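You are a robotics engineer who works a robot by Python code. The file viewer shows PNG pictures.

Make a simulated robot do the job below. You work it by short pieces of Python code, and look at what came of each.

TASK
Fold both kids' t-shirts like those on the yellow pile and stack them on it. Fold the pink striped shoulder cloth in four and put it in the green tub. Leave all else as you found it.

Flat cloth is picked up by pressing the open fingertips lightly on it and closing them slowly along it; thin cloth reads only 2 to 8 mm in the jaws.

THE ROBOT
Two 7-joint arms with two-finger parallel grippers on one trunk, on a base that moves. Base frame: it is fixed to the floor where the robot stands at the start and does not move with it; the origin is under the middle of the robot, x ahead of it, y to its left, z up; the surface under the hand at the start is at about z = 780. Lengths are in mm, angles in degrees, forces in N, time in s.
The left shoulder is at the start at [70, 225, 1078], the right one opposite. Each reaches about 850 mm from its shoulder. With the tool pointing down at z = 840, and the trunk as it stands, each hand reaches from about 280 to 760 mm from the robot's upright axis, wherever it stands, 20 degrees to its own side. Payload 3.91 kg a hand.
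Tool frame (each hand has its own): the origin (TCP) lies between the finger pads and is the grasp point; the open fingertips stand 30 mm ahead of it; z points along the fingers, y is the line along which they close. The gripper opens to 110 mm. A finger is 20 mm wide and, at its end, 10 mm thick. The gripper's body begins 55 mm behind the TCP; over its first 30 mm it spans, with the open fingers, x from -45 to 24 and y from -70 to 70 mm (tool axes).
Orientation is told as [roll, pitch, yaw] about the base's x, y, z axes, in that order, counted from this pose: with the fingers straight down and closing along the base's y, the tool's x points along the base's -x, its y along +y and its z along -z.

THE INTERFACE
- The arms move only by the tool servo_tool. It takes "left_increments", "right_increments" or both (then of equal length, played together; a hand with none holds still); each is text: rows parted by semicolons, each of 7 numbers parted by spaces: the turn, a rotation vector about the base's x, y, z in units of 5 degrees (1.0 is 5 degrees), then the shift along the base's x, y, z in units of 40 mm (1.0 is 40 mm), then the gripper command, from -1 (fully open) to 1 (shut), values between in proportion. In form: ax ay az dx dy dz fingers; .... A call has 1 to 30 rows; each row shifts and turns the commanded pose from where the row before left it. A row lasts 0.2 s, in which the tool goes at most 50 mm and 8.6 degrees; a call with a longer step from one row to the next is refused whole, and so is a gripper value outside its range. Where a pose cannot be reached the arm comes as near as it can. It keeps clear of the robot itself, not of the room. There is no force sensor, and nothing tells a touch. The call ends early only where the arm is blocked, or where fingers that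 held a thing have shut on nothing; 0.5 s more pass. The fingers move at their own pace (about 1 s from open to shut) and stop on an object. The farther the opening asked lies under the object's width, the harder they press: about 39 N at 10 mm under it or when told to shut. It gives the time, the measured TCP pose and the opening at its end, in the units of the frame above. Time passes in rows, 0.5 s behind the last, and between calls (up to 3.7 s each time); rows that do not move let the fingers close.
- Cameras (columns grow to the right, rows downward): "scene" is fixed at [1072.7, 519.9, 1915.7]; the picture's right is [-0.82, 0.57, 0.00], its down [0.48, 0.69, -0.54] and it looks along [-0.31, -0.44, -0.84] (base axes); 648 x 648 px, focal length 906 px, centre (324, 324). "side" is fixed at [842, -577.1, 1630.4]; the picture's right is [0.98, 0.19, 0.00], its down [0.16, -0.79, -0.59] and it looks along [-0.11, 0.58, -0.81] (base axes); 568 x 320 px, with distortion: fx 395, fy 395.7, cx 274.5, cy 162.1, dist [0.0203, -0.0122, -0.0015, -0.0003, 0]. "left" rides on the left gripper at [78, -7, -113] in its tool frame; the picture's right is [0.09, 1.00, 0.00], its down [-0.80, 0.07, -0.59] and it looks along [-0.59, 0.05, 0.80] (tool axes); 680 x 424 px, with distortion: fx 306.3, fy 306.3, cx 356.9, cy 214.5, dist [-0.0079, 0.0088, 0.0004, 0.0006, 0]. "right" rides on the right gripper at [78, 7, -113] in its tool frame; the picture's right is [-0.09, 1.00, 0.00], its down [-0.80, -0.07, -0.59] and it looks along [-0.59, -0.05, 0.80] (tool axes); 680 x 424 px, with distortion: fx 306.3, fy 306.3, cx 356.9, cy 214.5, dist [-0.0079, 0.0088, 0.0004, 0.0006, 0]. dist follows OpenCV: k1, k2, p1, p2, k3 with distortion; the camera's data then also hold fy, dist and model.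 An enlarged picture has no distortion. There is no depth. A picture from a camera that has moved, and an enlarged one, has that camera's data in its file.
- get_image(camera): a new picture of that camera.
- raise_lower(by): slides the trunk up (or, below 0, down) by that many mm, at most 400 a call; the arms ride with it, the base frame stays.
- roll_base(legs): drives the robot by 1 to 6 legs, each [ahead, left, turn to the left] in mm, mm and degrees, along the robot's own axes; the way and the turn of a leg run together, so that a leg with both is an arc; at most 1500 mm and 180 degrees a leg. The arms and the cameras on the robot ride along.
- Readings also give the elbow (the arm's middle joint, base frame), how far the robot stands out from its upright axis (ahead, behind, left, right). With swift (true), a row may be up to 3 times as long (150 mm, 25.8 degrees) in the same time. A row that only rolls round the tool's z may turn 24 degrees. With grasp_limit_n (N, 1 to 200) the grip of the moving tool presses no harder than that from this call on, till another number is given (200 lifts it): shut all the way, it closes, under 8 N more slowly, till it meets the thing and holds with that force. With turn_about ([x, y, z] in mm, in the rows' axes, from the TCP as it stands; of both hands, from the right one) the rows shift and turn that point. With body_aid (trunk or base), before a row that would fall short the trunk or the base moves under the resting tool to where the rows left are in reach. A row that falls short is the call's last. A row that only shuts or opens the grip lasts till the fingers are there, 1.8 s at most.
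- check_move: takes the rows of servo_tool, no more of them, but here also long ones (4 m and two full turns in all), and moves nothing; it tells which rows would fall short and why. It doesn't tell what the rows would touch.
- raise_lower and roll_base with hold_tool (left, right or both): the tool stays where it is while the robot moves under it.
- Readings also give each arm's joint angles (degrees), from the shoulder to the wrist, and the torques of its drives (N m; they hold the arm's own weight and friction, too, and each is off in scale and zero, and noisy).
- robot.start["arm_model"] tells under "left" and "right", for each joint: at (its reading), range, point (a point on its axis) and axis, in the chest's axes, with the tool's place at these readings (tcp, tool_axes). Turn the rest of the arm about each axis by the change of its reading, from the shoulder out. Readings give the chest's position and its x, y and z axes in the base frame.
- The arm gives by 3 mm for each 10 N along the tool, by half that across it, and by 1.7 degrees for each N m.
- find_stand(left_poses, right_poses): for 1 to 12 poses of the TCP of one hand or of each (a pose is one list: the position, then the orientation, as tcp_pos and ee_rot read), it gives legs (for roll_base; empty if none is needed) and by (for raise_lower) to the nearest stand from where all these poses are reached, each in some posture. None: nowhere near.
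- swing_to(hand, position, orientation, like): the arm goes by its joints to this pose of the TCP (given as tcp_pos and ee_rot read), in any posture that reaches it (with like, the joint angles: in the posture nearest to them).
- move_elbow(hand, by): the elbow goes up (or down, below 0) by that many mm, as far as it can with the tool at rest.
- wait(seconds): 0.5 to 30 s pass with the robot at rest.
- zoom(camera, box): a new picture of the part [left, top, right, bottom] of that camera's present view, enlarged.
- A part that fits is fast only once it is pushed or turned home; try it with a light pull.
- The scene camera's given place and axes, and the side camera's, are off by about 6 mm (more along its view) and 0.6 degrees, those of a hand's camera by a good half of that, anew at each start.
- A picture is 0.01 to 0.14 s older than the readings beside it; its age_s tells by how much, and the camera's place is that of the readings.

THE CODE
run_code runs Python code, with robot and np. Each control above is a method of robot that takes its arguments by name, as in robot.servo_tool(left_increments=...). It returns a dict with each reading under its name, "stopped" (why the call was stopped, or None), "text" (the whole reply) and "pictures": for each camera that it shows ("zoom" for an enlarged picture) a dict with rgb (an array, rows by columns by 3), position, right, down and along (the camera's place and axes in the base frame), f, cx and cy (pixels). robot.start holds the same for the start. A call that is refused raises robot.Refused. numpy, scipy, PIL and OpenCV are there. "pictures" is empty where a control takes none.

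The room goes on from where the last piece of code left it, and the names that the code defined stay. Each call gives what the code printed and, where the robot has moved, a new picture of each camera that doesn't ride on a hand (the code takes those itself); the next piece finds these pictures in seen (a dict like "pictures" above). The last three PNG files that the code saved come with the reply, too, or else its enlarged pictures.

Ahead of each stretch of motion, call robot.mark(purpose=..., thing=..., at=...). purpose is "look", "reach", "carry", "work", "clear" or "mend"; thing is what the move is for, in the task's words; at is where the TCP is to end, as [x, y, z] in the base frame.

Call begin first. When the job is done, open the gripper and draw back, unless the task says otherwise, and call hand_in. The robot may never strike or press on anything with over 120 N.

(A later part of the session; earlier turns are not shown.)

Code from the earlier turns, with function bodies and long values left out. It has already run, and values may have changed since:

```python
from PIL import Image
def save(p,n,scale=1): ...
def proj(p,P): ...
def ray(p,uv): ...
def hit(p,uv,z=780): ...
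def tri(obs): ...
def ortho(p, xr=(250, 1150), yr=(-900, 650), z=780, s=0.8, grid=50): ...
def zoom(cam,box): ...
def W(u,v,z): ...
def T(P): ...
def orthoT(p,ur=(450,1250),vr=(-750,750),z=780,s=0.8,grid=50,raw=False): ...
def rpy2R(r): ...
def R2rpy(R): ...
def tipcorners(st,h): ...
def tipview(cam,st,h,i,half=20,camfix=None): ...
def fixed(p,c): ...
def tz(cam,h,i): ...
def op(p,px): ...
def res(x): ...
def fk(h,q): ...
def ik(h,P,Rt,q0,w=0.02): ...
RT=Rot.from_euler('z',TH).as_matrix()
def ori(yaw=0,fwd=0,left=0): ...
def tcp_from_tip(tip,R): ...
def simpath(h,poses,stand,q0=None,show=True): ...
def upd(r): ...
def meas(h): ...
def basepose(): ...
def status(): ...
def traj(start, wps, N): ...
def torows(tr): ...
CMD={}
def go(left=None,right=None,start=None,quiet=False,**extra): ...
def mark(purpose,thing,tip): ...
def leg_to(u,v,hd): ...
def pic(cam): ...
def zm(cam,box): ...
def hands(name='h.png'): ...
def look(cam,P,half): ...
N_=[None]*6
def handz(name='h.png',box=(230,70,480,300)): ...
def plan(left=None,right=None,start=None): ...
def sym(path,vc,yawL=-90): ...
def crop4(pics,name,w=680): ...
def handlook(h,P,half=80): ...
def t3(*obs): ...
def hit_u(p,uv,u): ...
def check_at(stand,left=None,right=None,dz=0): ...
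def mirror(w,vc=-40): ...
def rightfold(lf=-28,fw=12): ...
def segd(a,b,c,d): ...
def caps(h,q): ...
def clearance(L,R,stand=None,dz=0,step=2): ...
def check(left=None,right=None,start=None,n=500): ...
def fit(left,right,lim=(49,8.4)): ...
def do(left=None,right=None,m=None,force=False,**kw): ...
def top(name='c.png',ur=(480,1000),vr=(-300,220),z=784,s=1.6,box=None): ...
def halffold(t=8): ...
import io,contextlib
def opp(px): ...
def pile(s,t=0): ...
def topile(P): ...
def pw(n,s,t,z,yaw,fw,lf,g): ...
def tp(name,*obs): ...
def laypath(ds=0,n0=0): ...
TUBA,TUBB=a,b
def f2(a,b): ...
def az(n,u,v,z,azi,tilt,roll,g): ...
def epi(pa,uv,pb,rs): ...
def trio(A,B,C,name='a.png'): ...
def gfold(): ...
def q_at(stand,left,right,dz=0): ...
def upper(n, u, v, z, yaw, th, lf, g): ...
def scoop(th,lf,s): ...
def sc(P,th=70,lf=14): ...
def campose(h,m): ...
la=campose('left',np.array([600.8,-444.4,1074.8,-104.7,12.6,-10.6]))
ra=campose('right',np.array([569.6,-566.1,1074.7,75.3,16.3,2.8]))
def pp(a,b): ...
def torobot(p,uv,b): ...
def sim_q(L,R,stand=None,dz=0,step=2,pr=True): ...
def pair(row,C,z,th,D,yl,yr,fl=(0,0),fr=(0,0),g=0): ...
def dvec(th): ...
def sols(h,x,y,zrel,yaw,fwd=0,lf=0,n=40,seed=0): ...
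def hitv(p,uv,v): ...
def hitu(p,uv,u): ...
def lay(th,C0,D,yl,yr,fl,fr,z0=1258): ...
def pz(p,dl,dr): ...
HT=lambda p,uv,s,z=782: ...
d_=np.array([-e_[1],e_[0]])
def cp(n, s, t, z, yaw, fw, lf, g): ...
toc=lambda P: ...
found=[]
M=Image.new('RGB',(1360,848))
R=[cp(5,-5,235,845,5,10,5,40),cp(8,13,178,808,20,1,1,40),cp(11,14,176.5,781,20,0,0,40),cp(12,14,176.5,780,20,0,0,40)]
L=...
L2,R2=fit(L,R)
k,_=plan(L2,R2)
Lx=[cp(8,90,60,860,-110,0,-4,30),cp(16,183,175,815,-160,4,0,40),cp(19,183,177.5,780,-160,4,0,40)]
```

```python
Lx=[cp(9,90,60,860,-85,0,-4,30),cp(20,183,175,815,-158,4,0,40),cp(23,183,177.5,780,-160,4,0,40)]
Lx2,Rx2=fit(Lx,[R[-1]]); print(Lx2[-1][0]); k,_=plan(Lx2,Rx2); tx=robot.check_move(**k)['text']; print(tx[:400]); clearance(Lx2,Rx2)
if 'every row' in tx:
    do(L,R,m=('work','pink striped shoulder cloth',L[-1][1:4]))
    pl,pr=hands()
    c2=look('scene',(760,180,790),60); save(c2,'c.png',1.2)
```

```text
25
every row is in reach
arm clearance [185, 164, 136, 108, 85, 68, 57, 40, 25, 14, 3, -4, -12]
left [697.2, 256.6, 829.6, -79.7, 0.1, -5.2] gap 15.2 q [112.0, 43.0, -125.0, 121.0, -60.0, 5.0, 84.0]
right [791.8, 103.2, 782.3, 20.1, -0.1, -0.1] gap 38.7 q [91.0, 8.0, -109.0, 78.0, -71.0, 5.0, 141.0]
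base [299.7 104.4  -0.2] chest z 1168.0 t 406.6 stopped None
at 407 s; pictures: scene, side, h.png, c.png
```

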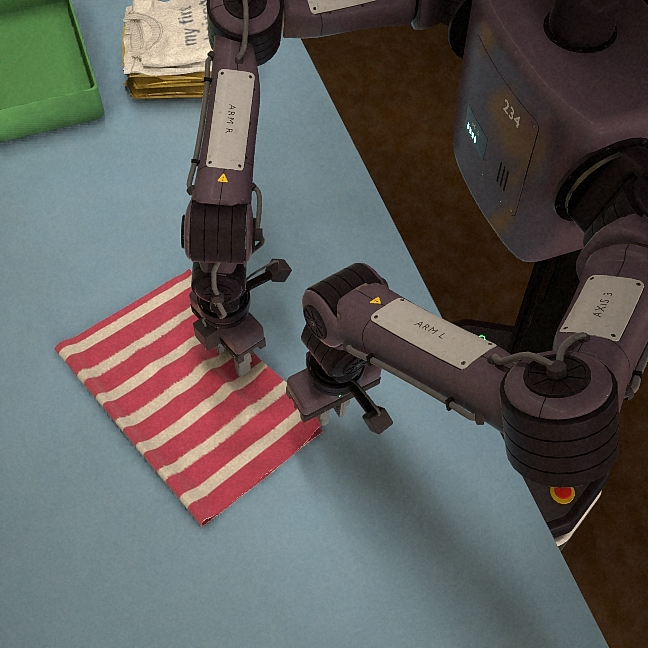

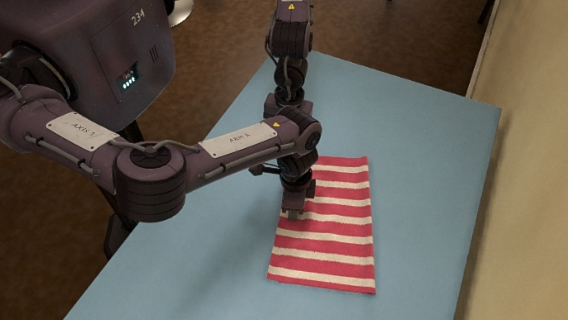

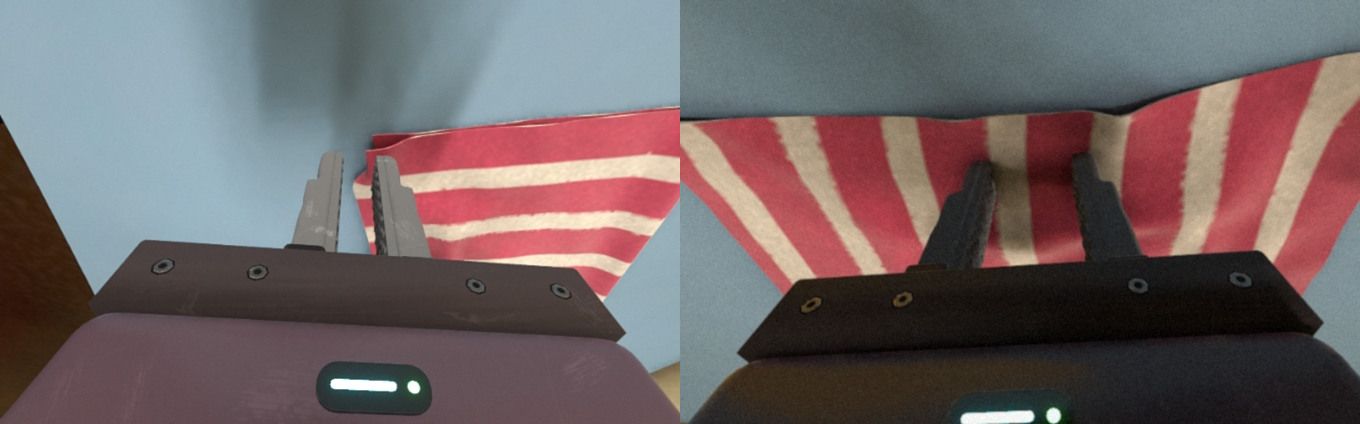

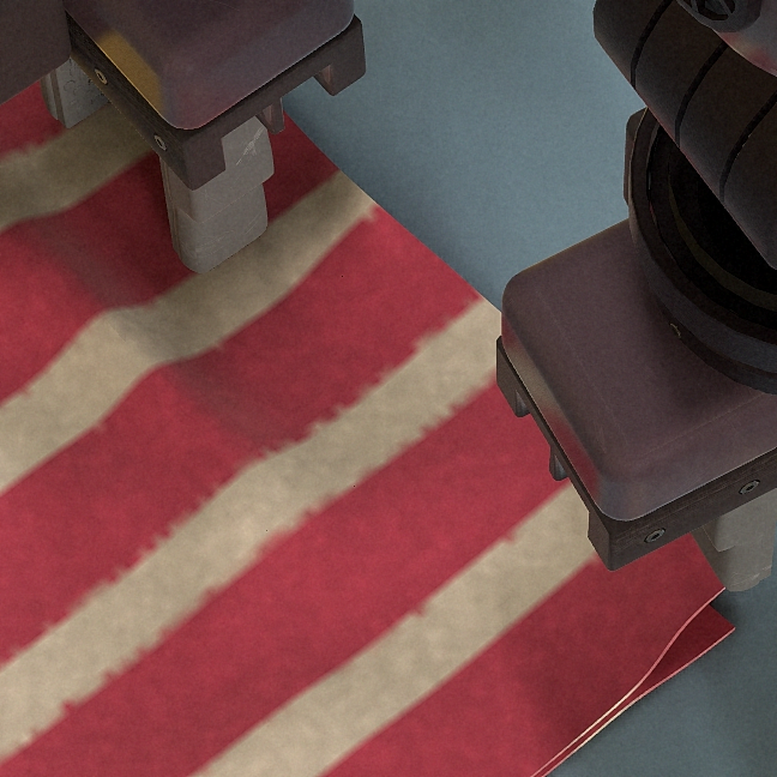

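```python
c=top('c.png',ur=(660,1100),vr=(-120,380),s=1.8)
dd=look('side',(900,130,790),60); orthoT([dd],(660,1100),(-120,380),784,1.8).save('b.png')
def lean(a): return (a*d_[0],a*d_[1])
for lr,ll in ((0,0),(7,0),(10,0),(10,3),(7,-3)):
    Lx=[cp(8,90,60,860,-115,0,-4,30),cp(16,178,175,815,-158,*lean(ll),40),cp(19,178,179,780,-160,*lean(ll),40)]
    Rx=[cp(10,14,176.5,780,20,*lean(lr),40)]
    Lx2,Rx2=fit(Lx,Rx); k,_=plan(Lx2,Rx2); print(lr,ll,robot.check_move(**k)['text'][:200]); clearance(Lx2,Rx2)
```

```text
0 0 left hand would fall short: row 17, 18, 19 (row 17: the arm would meet the other arm; short by 12.0 mm and 1.0 degrees; another posture of the arm reaches the last pose; with body_aid the robot looks 
arm clearance [66, 58, 53, 45, 48, 45, 28, 12, -7, -24]
7 0 every row is in reach
arm clearance [66, 59, 54, 50, 57, 69, 53, 38, 18, 1]
10 0 every row is in reach
arm clearance [66, 59, 54, 52, 62, 76, 64, 49, 29, 12]
10 3 every row is in reach
arm clearance [66, 59, 54, 52, 62, 75, 61, 45, 30, 19]
7 -3 left hand would fall short: row 16, 18 (row 16: joint 3 at its end (1 is at the shoulder); short by 3.0 mm and 1.0 degrees; another posture of the arm reaches the last pose; with body_aid the robot lo
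arm clearance [66, 59, 54, 50, 57, 70, 57, 40, 10, 3]
at 407 s; pictures: scene, side, c.png, b.png
```

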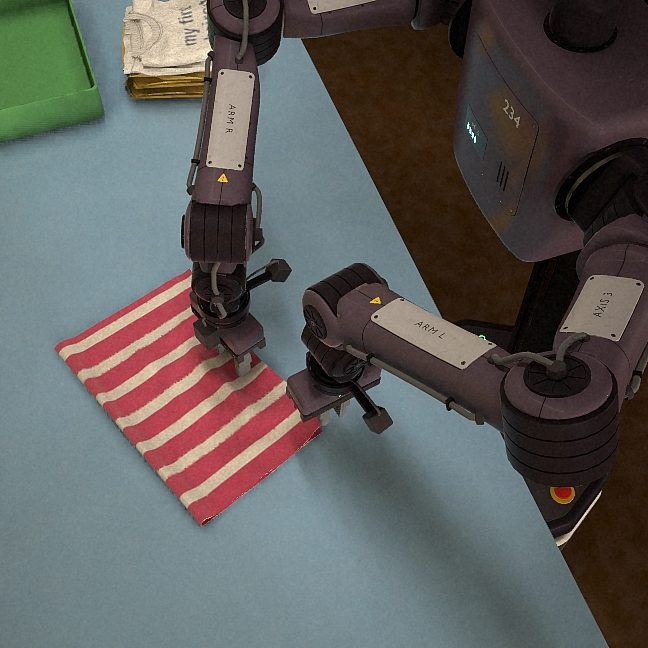

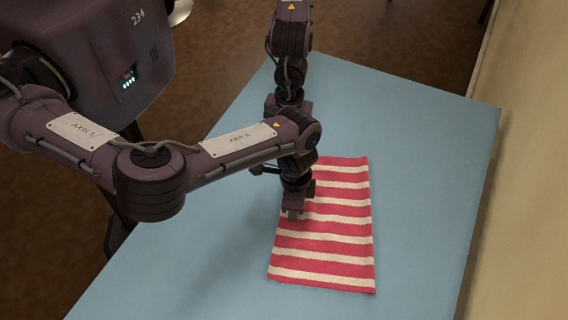

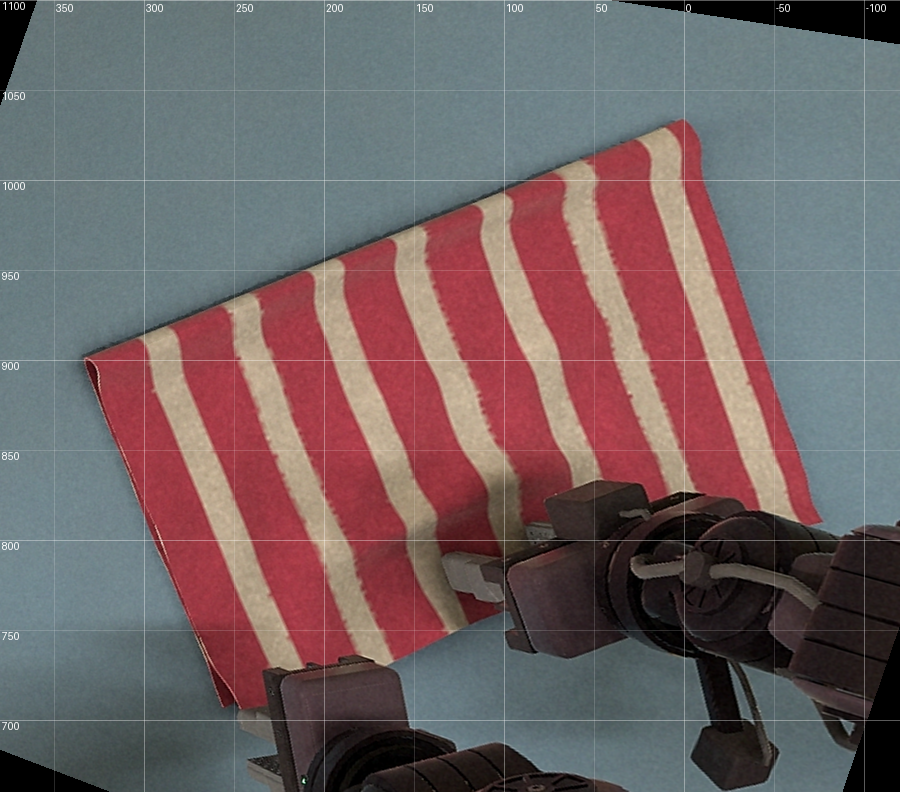

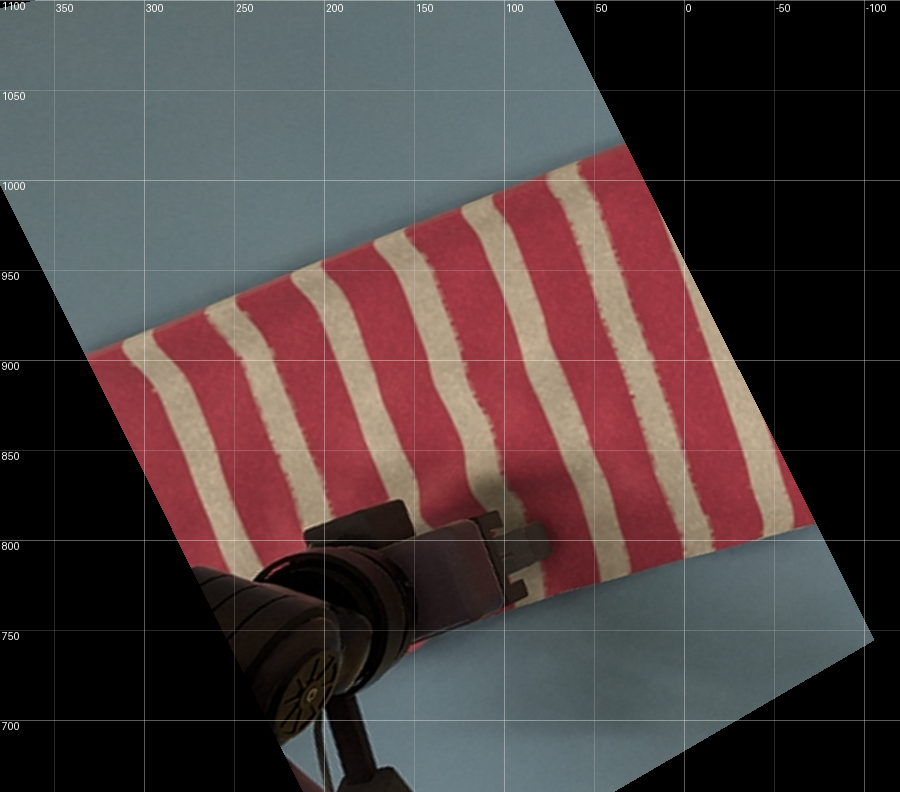

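```python
print(toc((947.5,159)))
Lx=[cp(7,85,55,858,-115,0,-4,30),cp(14,178,168,818,-158,*lean(3),40),cp(17,182,176,781,-159,*lean(3),40),cp(18,182,176,779.5,-159,*lean(3),40)]
Rx=[cp(9,14,176.5,781,20,*lean(11),40)]
if do(Lx,Rx,m=('reach','pink striped shoulder cloth',Lx[-1][1:4])):
    pl,pr=hands('a.png')
    do([(6,*N_,0),(7,*N_,0)],[(6,*N_,0),(7,*N_,0)])
    a,b=handz(box=(250,70,460,220))
```

```text
[182.  175.9]
left [951.2, 158.3, 783.3, -158.9, 2.9, 1.2] gap 39.8 q [88.0, -12.0, -136.0, 26.0, -63.0, 36.0, -20.0]
right [790.9, 102.6, 784.1, 20.3, 10.2, 3.9] gap 38.7 q [91.0, 14.0, -109.0, 91.0, -65.0, -8.0, 146.0]
base [299.7 104.4  -0.2] chest z 1168.7 t 410.5 stopped None
left [951.3, 158.7, 783.2, -158.9, 2.9, 0.9] gap 8.3 q [89.0, -11.0, -135.0, 27.0, -63.0, 35.0, -20.0]
right [791.3, 102.4, 784.3, 20.3, 10.3, 3.9] gap 8.3 q [91.0, 14.0, -109.0, 91.0, -65.0, -9.0, 146.0]
base [299.7 104.4  -0.2] chest z 1168.6 t 418.2 stopped None
at 418 s; pictures: scene, side, a.png, h.png
```

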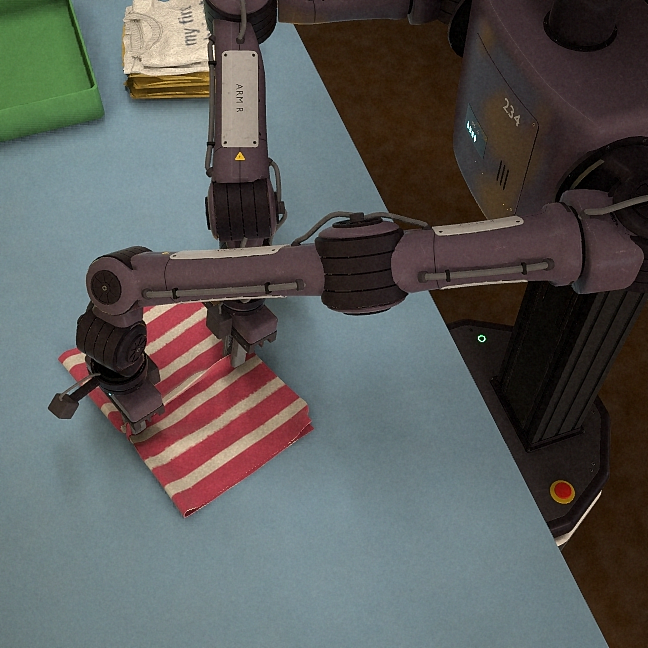

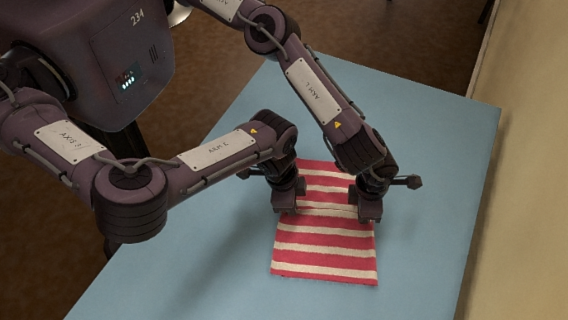

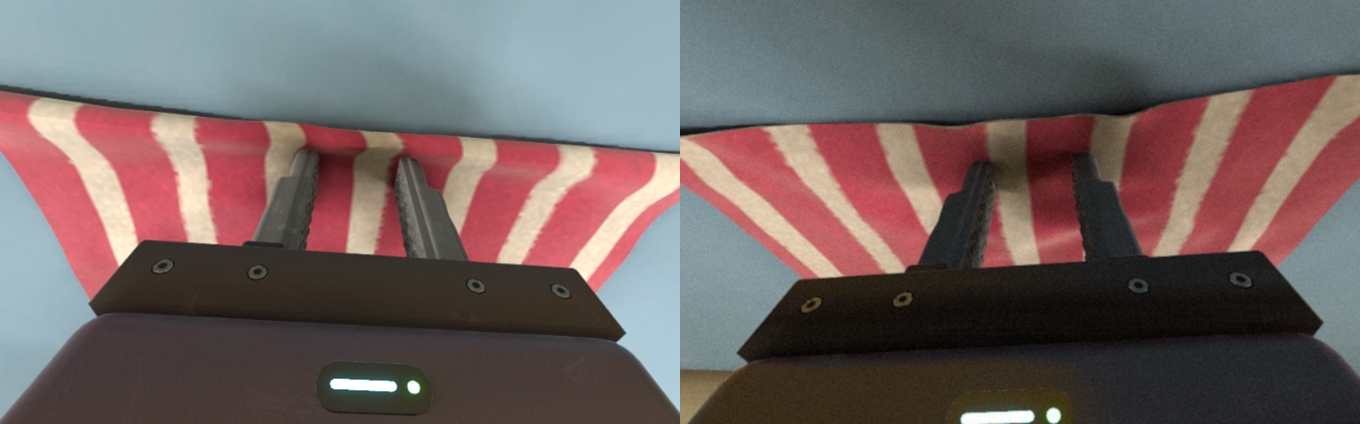

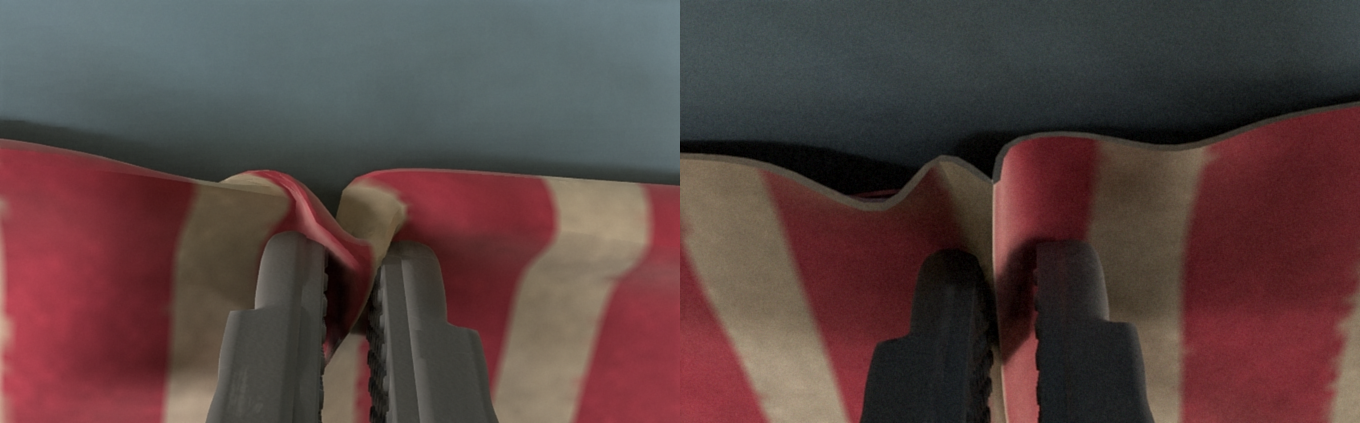

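```python
L=[cp(4,182,176,835,-159,*lean(5),0)]; R=[cp(4,14,176.5,835,20,*lean(10),0)]
do(L,R,m=('work','pink striped shoulder cloth',L[-1][1:4]))
a,b=handz(box=(200,30,500,240))
c2=look('scene',(860,130,800),110); save(c2,'c.png',1.2)
d2=look('side',(860,100,800),70); save(d2,'b.png',1.7)
```

```text
left [949.2, 160.0, 834.8, -159.0, 4.4, 1.6] gap 2.2 q [97.0, -5.0, -127.0, 40.0, -68.0, 28.0, -19.0]
right [791.7, 102.1, 835.0, 20.0, 9.4, 3.4] gap 3.4 q [97.0, 15.0, -106.0, 94.0, -70.0, -3.0, 149.0]
base [299.7 104.4  -0.2] chest z 1166.4 t 420.2 stopped None
at 420 s; pictures: scene, side, h.png, c.png, b.png
```

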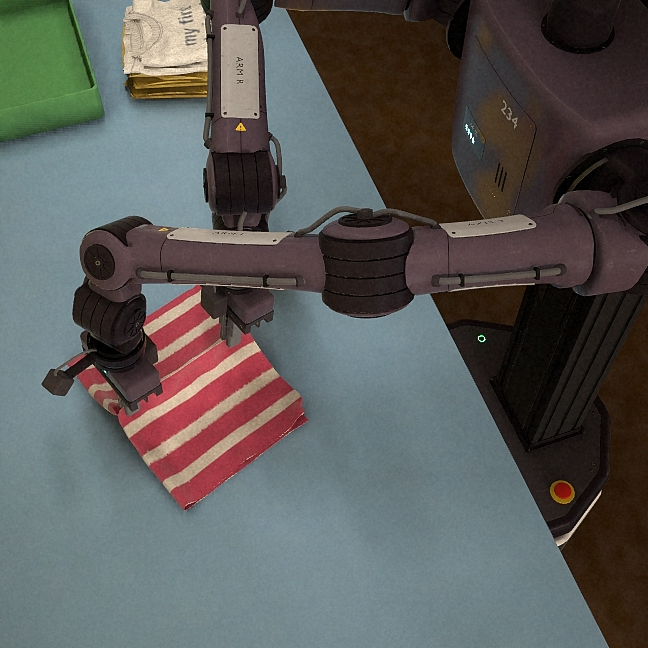

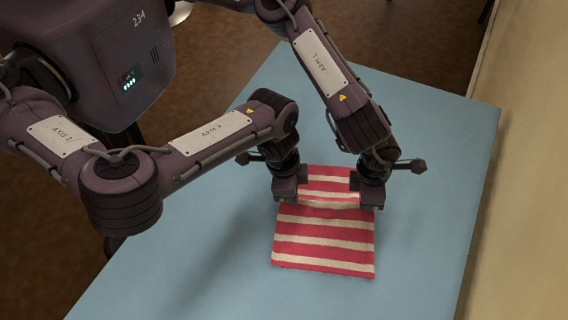

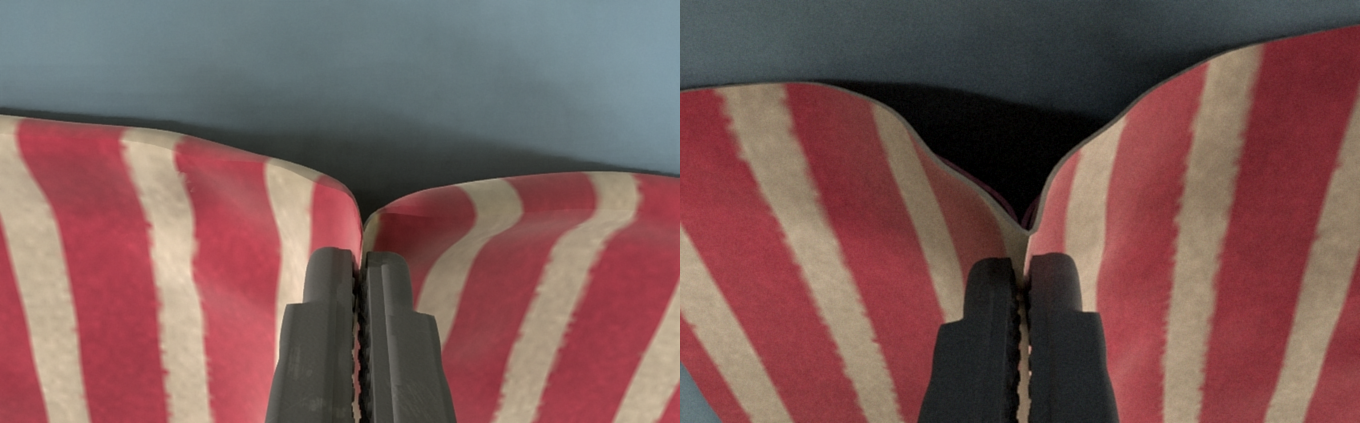

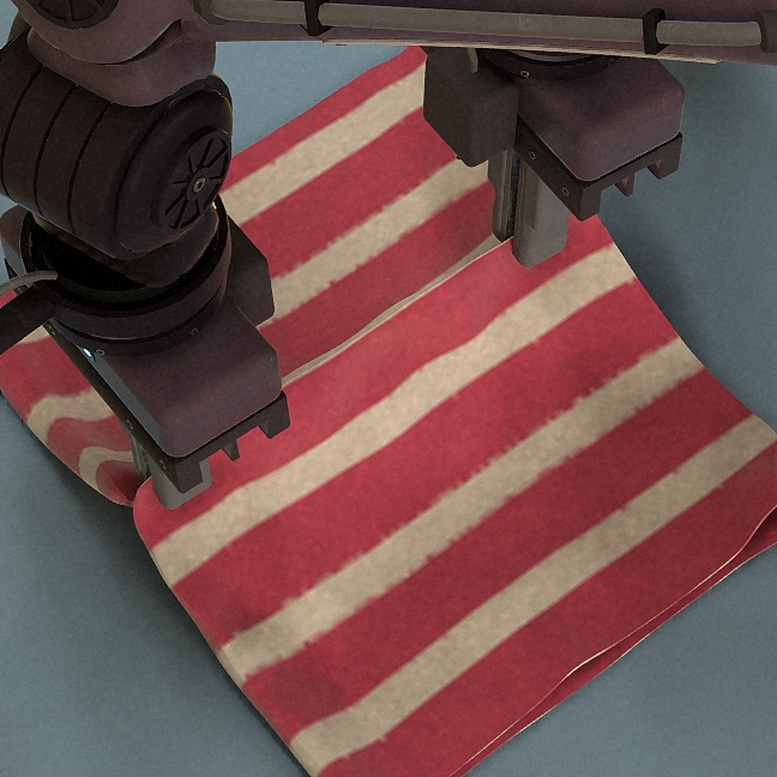

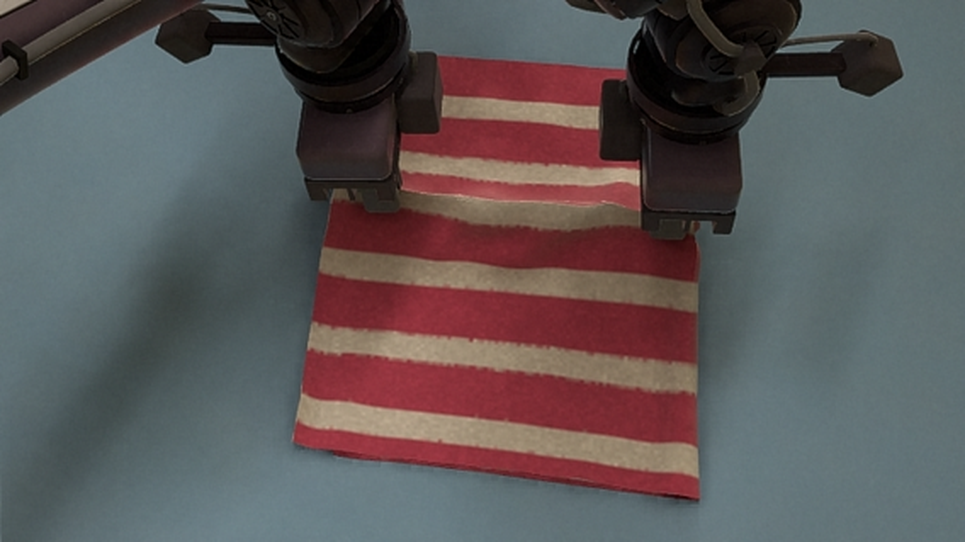

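```python
Dh=167.
def pr2(n,C,z,ang,tilt=0,g=0,ll=3,lr=10,D=Dh):
    dd=dvec(ang); ee=np.array([dd[1],-dd[0]]); C=np.array(C,float)
    l=C+dd*D/2; r=C-dd*D/2; tl=ll*dd+tilt*ee; tr=lr*dd+tilt*ee
    return (n,l[0],l[1],z,ang-179,tl[0],tl[1],g),(n,r[0],r[1],z,ang,tr[0],tr[1],g)
Cn=(CMD['left'][:2]+CMD['right'][:2])/2; print(Cn)
wp=[pr2(5,Cn+[-8,-3],950,22,0,ll=5),pr2(12,(825,75),1035,55,6),pr2(20,(780,-3),1080,98,14)]
L=[w[0] for w in wp]; R=[w[1] for w in wp]
L2,R2=fit(L,R); k,_=plan(L2,R2); print(L2[-1][0],robot.check_move(**k)['text'][:400]); clearance(L2,R2)
# the tub poses, seen from the present stand
SB=np.array([445,-440.]); HD=-8.; b=basepose()
def frm(n,C,z,ang,tilt=0,g=0,**kw):
    a=np.radians(b[2]-HD); Rm=np.array([[np.cos(a),-np.sin(a)],[np.sin(a),np.cos(a)]])
    return pr2(n,b[:2]+Rm@(np.array(C)-SB),z,ang+b[2]-HD,tilt,g,**kw)
print(frm(1,(905,-607),1080,90))
wq=[frm(15,(905,-607),1060,90,12),frm(19,(895,-607),950,90,5),frm(26,(1085,-607),800,90,0),frm(29,(1100,-607),800,90,0)]
L2,R2=[w[0] for w in wq],[w[1] for w in wq]
L2,R2=fit(L2,R2)
if L2[-1][0]<=30:
    k,_=plan(L2,R2); print(robot.check_move(**k)['text'][:500])
else:
    k,_=plan([w[0] for w in wq],[w[1] for w in wq]); print(robot.check_move(**k)['text'][:500])
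clearance(L2,R2)
```

```text
[868.66409295 130.08514936]
20 every row is in reach
arm clearance [25, 29, 29, 33, 51, 63, 73, 74, 74, 79, 86]
((1, np.float64(766.8020373570996), np.float64(84.14575407782655), 1080, np.float64(-81.2), np.float64(-0.40714671730291285), np.float64(2.972243521414331), 0), (1, np.float64(789.4665379536284), np.float64(-81.30913528090454), 1080, np.float64(97.8), np.float64(-1.357155724343043), np.float64(9.907478404714436), 0))
left hand would fall short: row 25, 26, 27, 28 (row 25: joint 2, 3 at its end (1 is at the shoulder); short by 4.0 mm and 0.0 degrees; another posture of the arm reaches the last pose; with body_aid the robot looks for a place from which the rows are in reach)
right hand would fall short: row 29 (row 29: joint 3 at its end (1 is at the shoulder); short by 4.0 mm and 0.0 degrees; another posture of the arm reaches the last pose; with body_aid the robot looks for a place from which the rows are in
arm clearance [25, 40, 46, 44, 47, 59, 74, 85, 89, 91, 91, 85, 62, 47, 46]
at 420 s; pictures: scene, side
```

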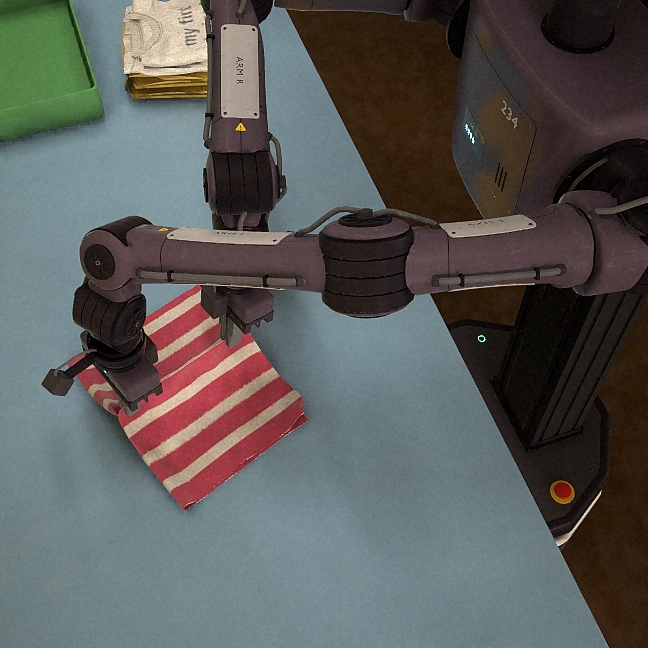

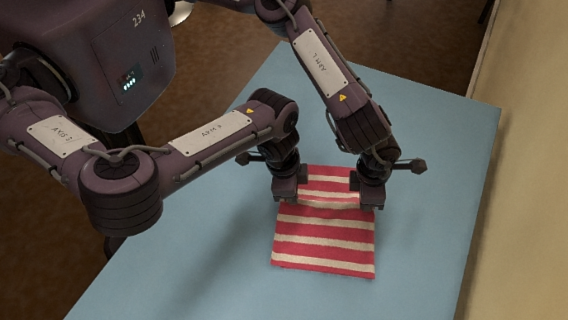

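```python
for SB,HD in ((np.array([462,-440.]),-10.),(np.array([462,-440.]),-14.),(np.array([465,-455.]),-10.)):
  for tl in (0,5):
    wq=[frm(15,(905,-607),1060,90,12),frm(19,(895,-607),950,90,5),frm(26,(1085,-607),800,90,tl),frm(29,(1100,-607),800,90,tl)]
    with contextlib.redirect_stdout(io.StringIO()): k,_=plan([w[0] for w in wq],[w[1] for w in wq])
    print(SB,HD,tl,robot.check_move(**k)['text'][:130].replace('\n','|'))
SB,HD=np.array([462,-440.]),-12.
wp=[pr2(5,Cn+[-8,-3],950,22,0,ll=5),pr2(12,(822,85),1035,57,6),frm(20,(915,-607),1080,90,14)]
L=[w[0] for w in wp]; R=[w[1] for w in wp]
do(L,R,m=('work','pink striped shoulder cloth',L[-1][1:4]))
pl,pr=hands()
c2=look('scene',(770,20,990),110); save(c2,'c.png',1.2)
d2=look('side',(770,20,990),80); save(d2,'b.png',1.7)
```

```text
[ 462. -440.] -10.0 0 left hand would fall short: row 28 (row 28: joint 3 at its end (1 is at the shoulder); short by 7.0 mm and 0.0 degrees; another po
[ 462. -440.] -10.0 5 every row is in reach
[ 462. -440.] -14.0 0 right hand would fall short: row 27, 28 (row 27: joint 3 at its end (1 is at the shoulder); short by 4.0 mm and 0.0 degrees; anoth
[ 462. -440.] -14.0 5 every row is in reach
[ 465. -455.] -10.0 0 every row is in reach
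[ 465. -455.] -10.0 5 every row is in reach
left [761.2, 116.3, 1079.4, -77.3, 13.1, 5.8] gap 2.2 q [145.0, 7.0, -115.0, 100.0, -70.0, 37.0, 100.0]
right [795.8, -47.4, 1079.2, 101.6, 11.5, 12.7] gap 3.4 q [142.0, 43.0, -120.0, 108.0, -68.0, 32.0, 55.0]
base [299.7 104.4  -0.2] chest z 1168.9 t 425.5 stopped None
at 426 s; pictures: scene, side, h.png, c.png, b.png
```

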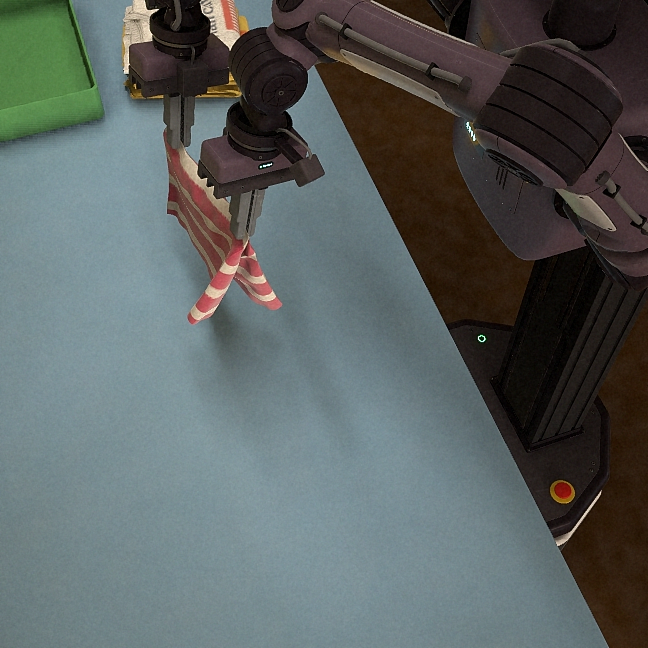

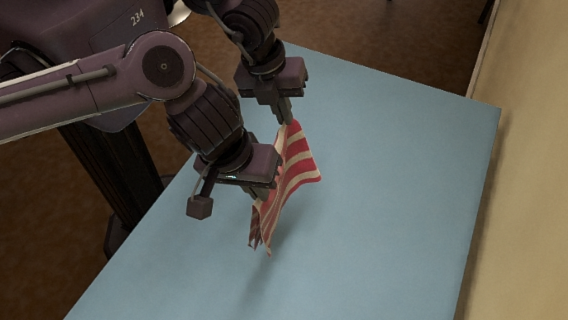

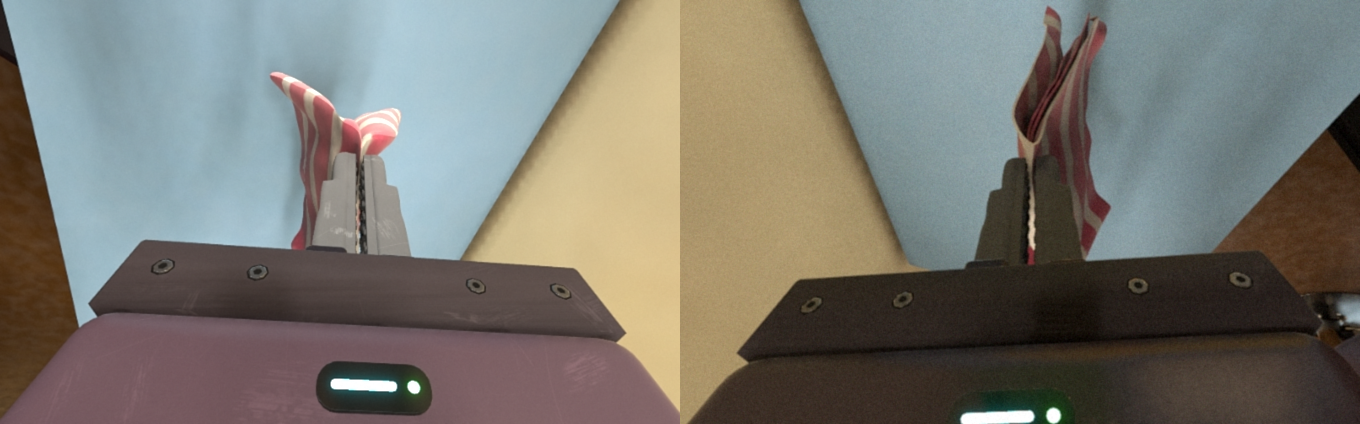

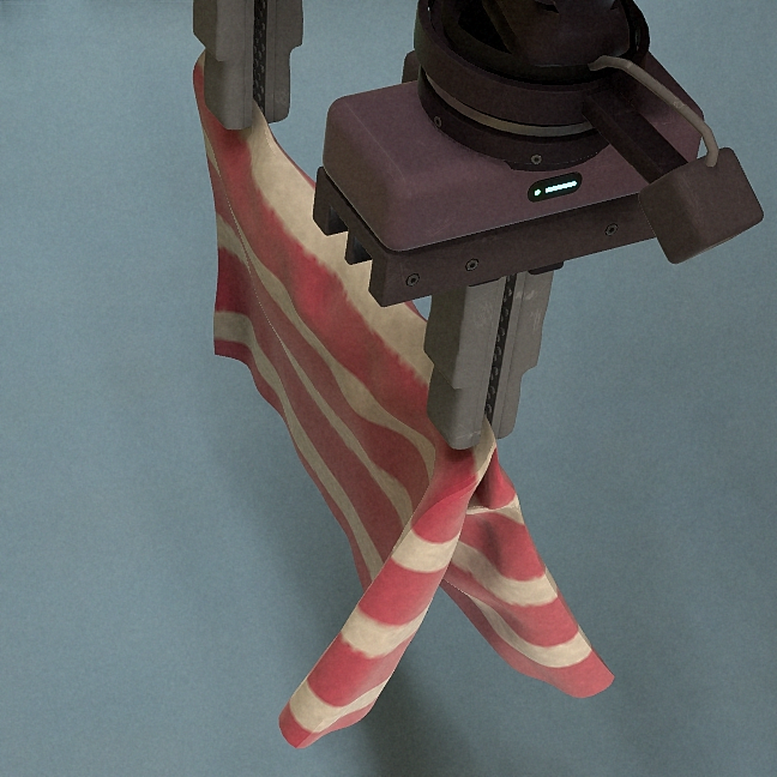

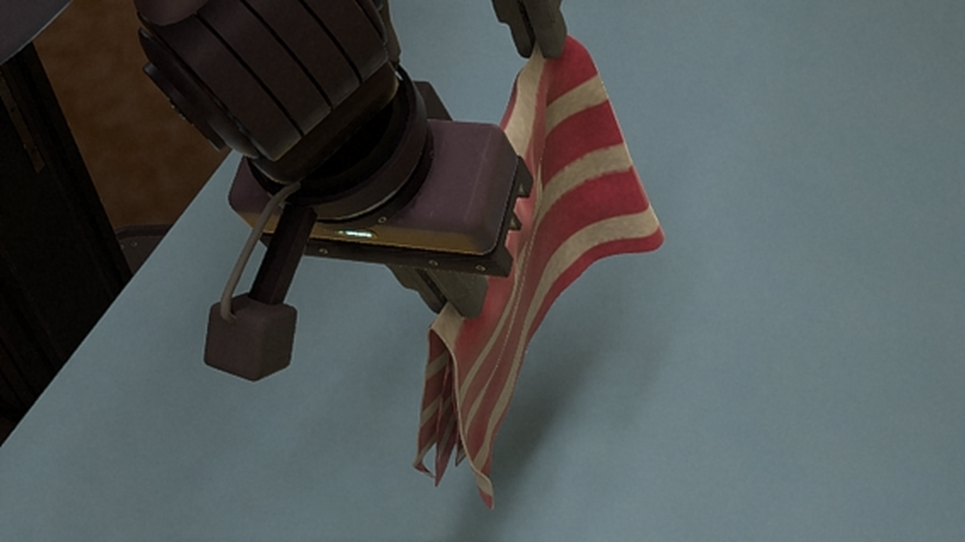

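```python
t3((c2,np.array((297,745))/1.2),(d2,np.array((660,245))/1.7))
t3((c2,np.array((610,688))/1.2),(pl,(272,75)))
t3((c2,np.array((217,352))/1.2),(d2,np.array((490,505))/1.7))
mark('carry','pink striped shoulder cloth',(903,-524,1080))
upd(robot.roll_base(legs=[leg_to(450,-440,-12)])); CMD.clear(); status()
pl,pr=hands()
```

```text
[840.4 121.  928.2] [1.2, 1.2]
[720.2 120.5 907.9] [1.2, 1.2]
[822.1 -76.6 922.1] [1.1, 1.1]
left [911.1, -520.3, 1078.9, -88.7, 14.0, 3.0] gap 2.2 q [145.0, 7.0, -115.0, 100.0, -70.0, 37.0, 100.0]
right [912.0, -687.6, 1078.9, 90.2, 13.7, 10.1] gap 3.4 q [142.0, 43.0, -120.0, 108.0, -68.0, 32.0, 55.0]
base [ 455.9 -442.6  -11.5] chest z 1168.9 t 430.3 stopped None
at 431 s; pictures: scene, side, h.png
```

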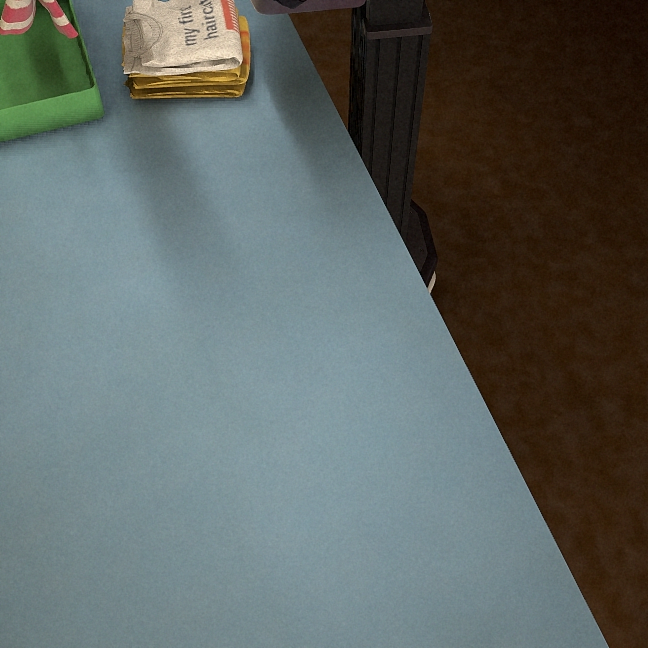

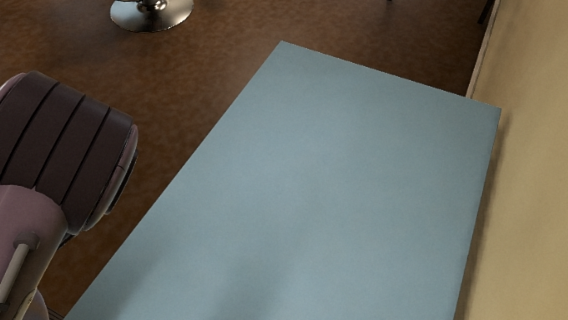

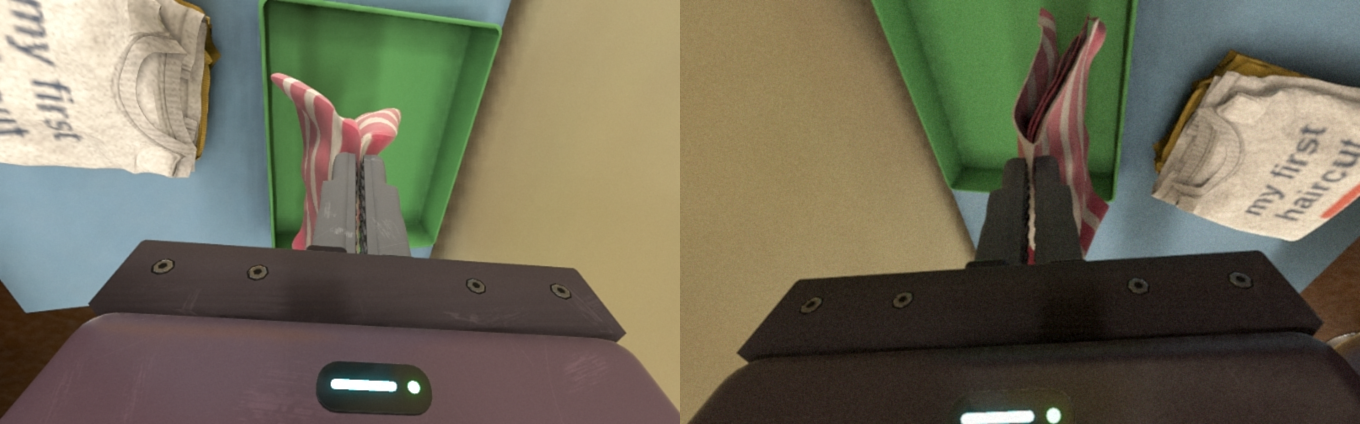

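```python
save(pl,'a.png',2); save(pr,'b.png',2)
t3((pl,(500,27)),(pr,(271,190)))
t3((pl,(261,0)),(pr,(436,199)))
for uv in [(500,27),(262,3),(432,246),(275,247)]: print('L rim',HT(pl,uv,1,845).round())
for uv in [(271,190),(436,199),(192,0),(457,0)]: print('R rim',HT(pr,uv,1,845).round())
print('pile',HT(pl,(194,177),1,878).round(),HT(pl,(208,20),1,878).round(),HT(pr,(472,196),1,878).round())
print('table back',HT(pl,(510,0),1,780).round(),'table end',HT(pl,(25,311),1,780).round())
orthoT([pl],(780,1220),(-820,-380),845,1.8).save('c.png')
```

```text
[1136.2 -449.8  850.2] [1.7, 1.7]
[ 864.5 -453.3  845.7] [1.4, 1.4]
L rim [1138. -450.  845.]
L rim [ 867. -456.  845.]
L rim [1139. -787.  845.]
L rim [ 867. -763.  845.]
R rim [1142. -444.  845.]
R rim [ 863. -453.  845.]
R rim [1144. -723.  845.]
R rim [ 865. -707.  845.]
pile [ 784. -625.  878.] [ 821. -473.  878.] [ 819. -494.  878.]
table back [1187. -418.  780.] table end [ 473. -912.  780.]
at 431 s; pictures: a.png, b.png, c.png
```

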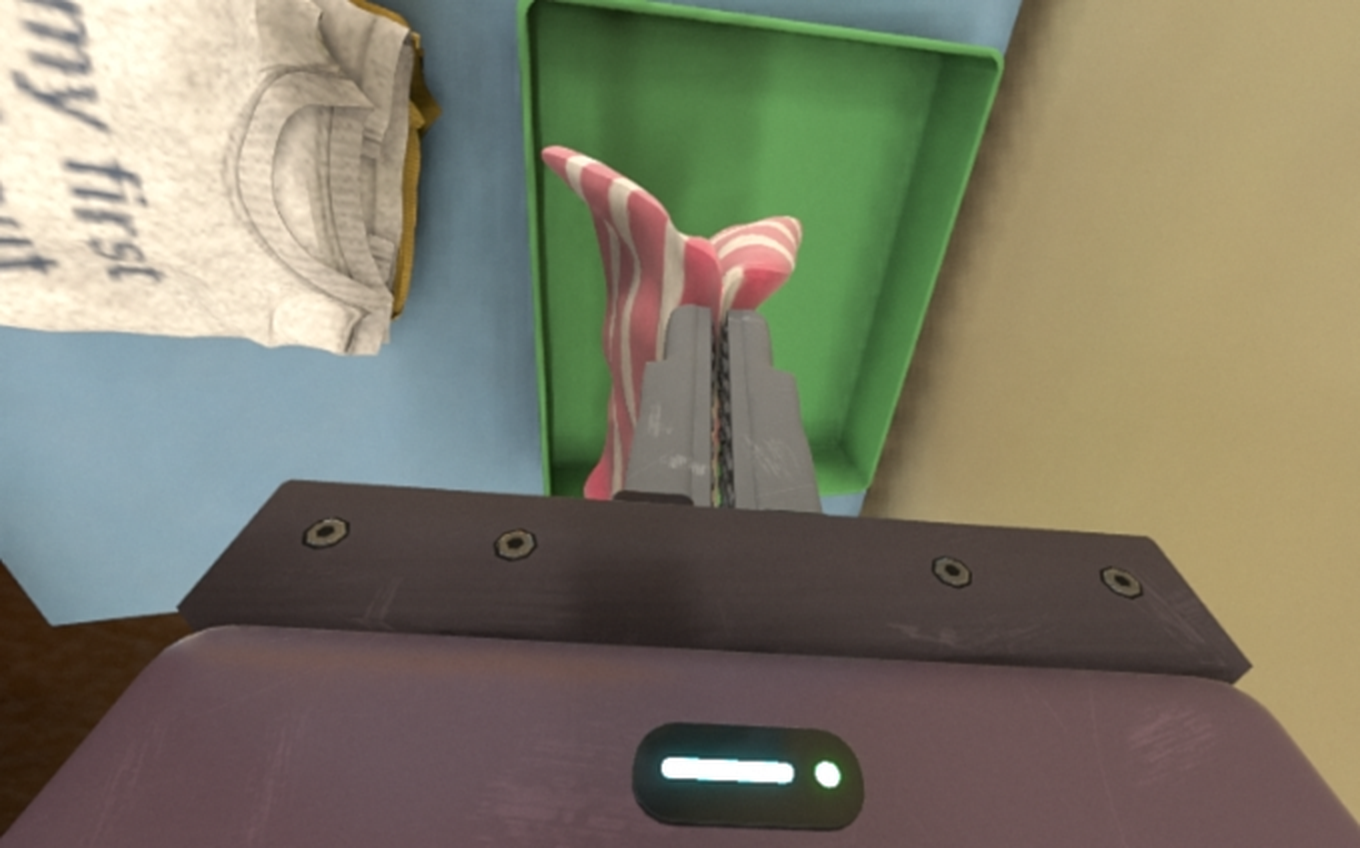

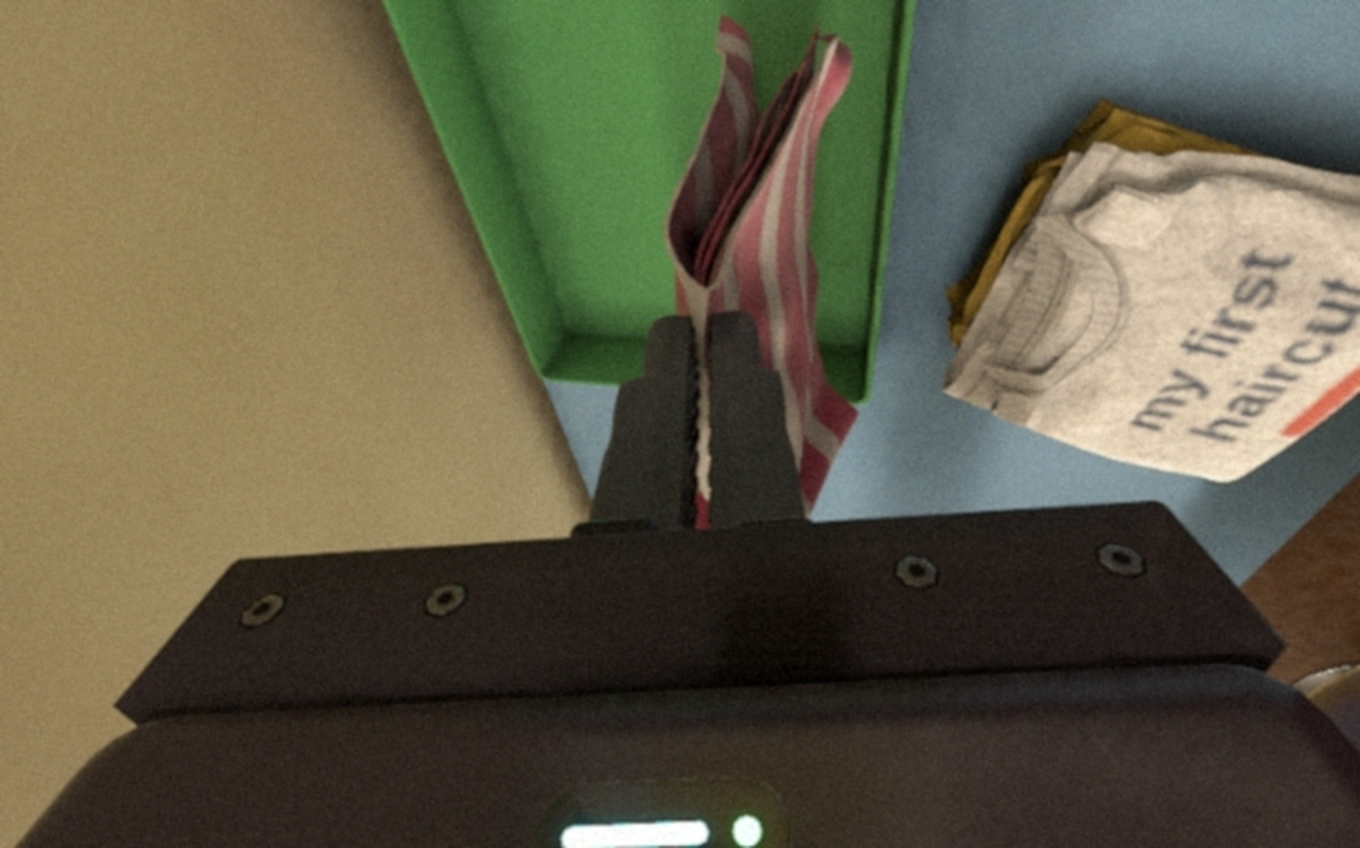

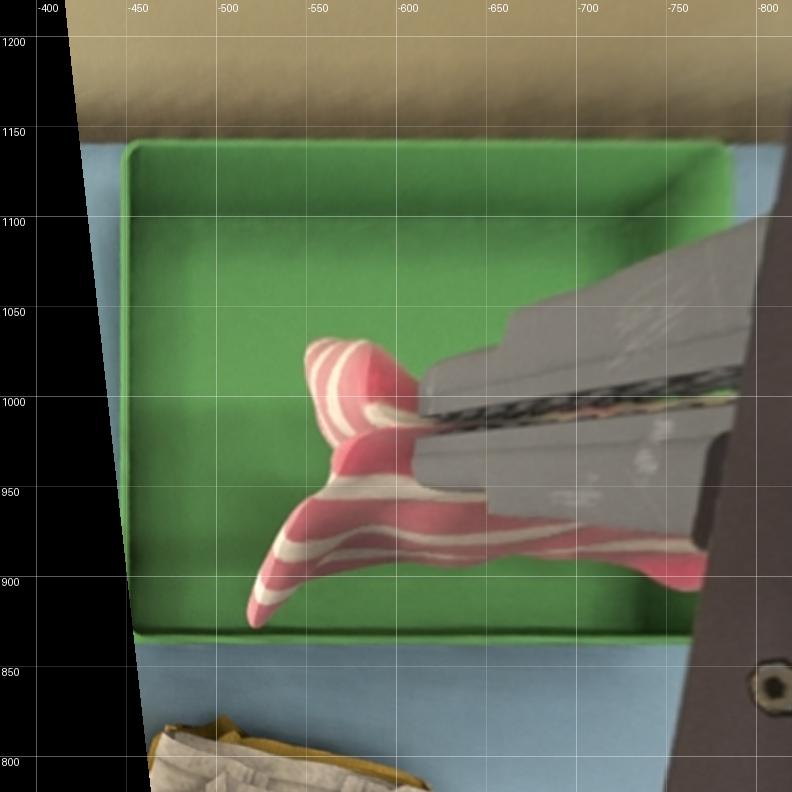

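```python
VC=-608
wp=[pr2(6,(1075,VC),1045,90,20),pr2(9,(1102,VC),990,90,22),pr2(11,(1097,VC),957,90,22),pr2(16,(1030,VC),930,90,22)]
L=[w[0] for w in wp]; R=[w[1] for w in wp]
L2,R2=fit(L,R); clearance(L2,R2)
do(L,R,m=('carry','pink striped shoulder cloth',L[-1][1:4]))
pl,pr=hands(); save(pl,'a.png',2); save(pr,'b.png',2)
```

```text
arm clearance [90, 85, 78, 73, 77, 82, 87, 90, 90]
left [1029.7, -523.9, 930.4, -89.1, 22.0, 2.9] gap 2.2 q [119.0, 5.0, -122.0, 87.0, -66.0, 8.0, 92.0]
right [1029.6, -690.5, 929.8, 90.1, 21.9, 10.1] gap 3.4 q [118.0, 35.0, -125.0, 94.0, -47.0, 12.0, 51.0]
base [ 455.9 -442.7  -11.5] chest z 1169.3 t 435.3 stopped None
at 436 s; pictures: scene, side, h.png, a.png, b.png
```

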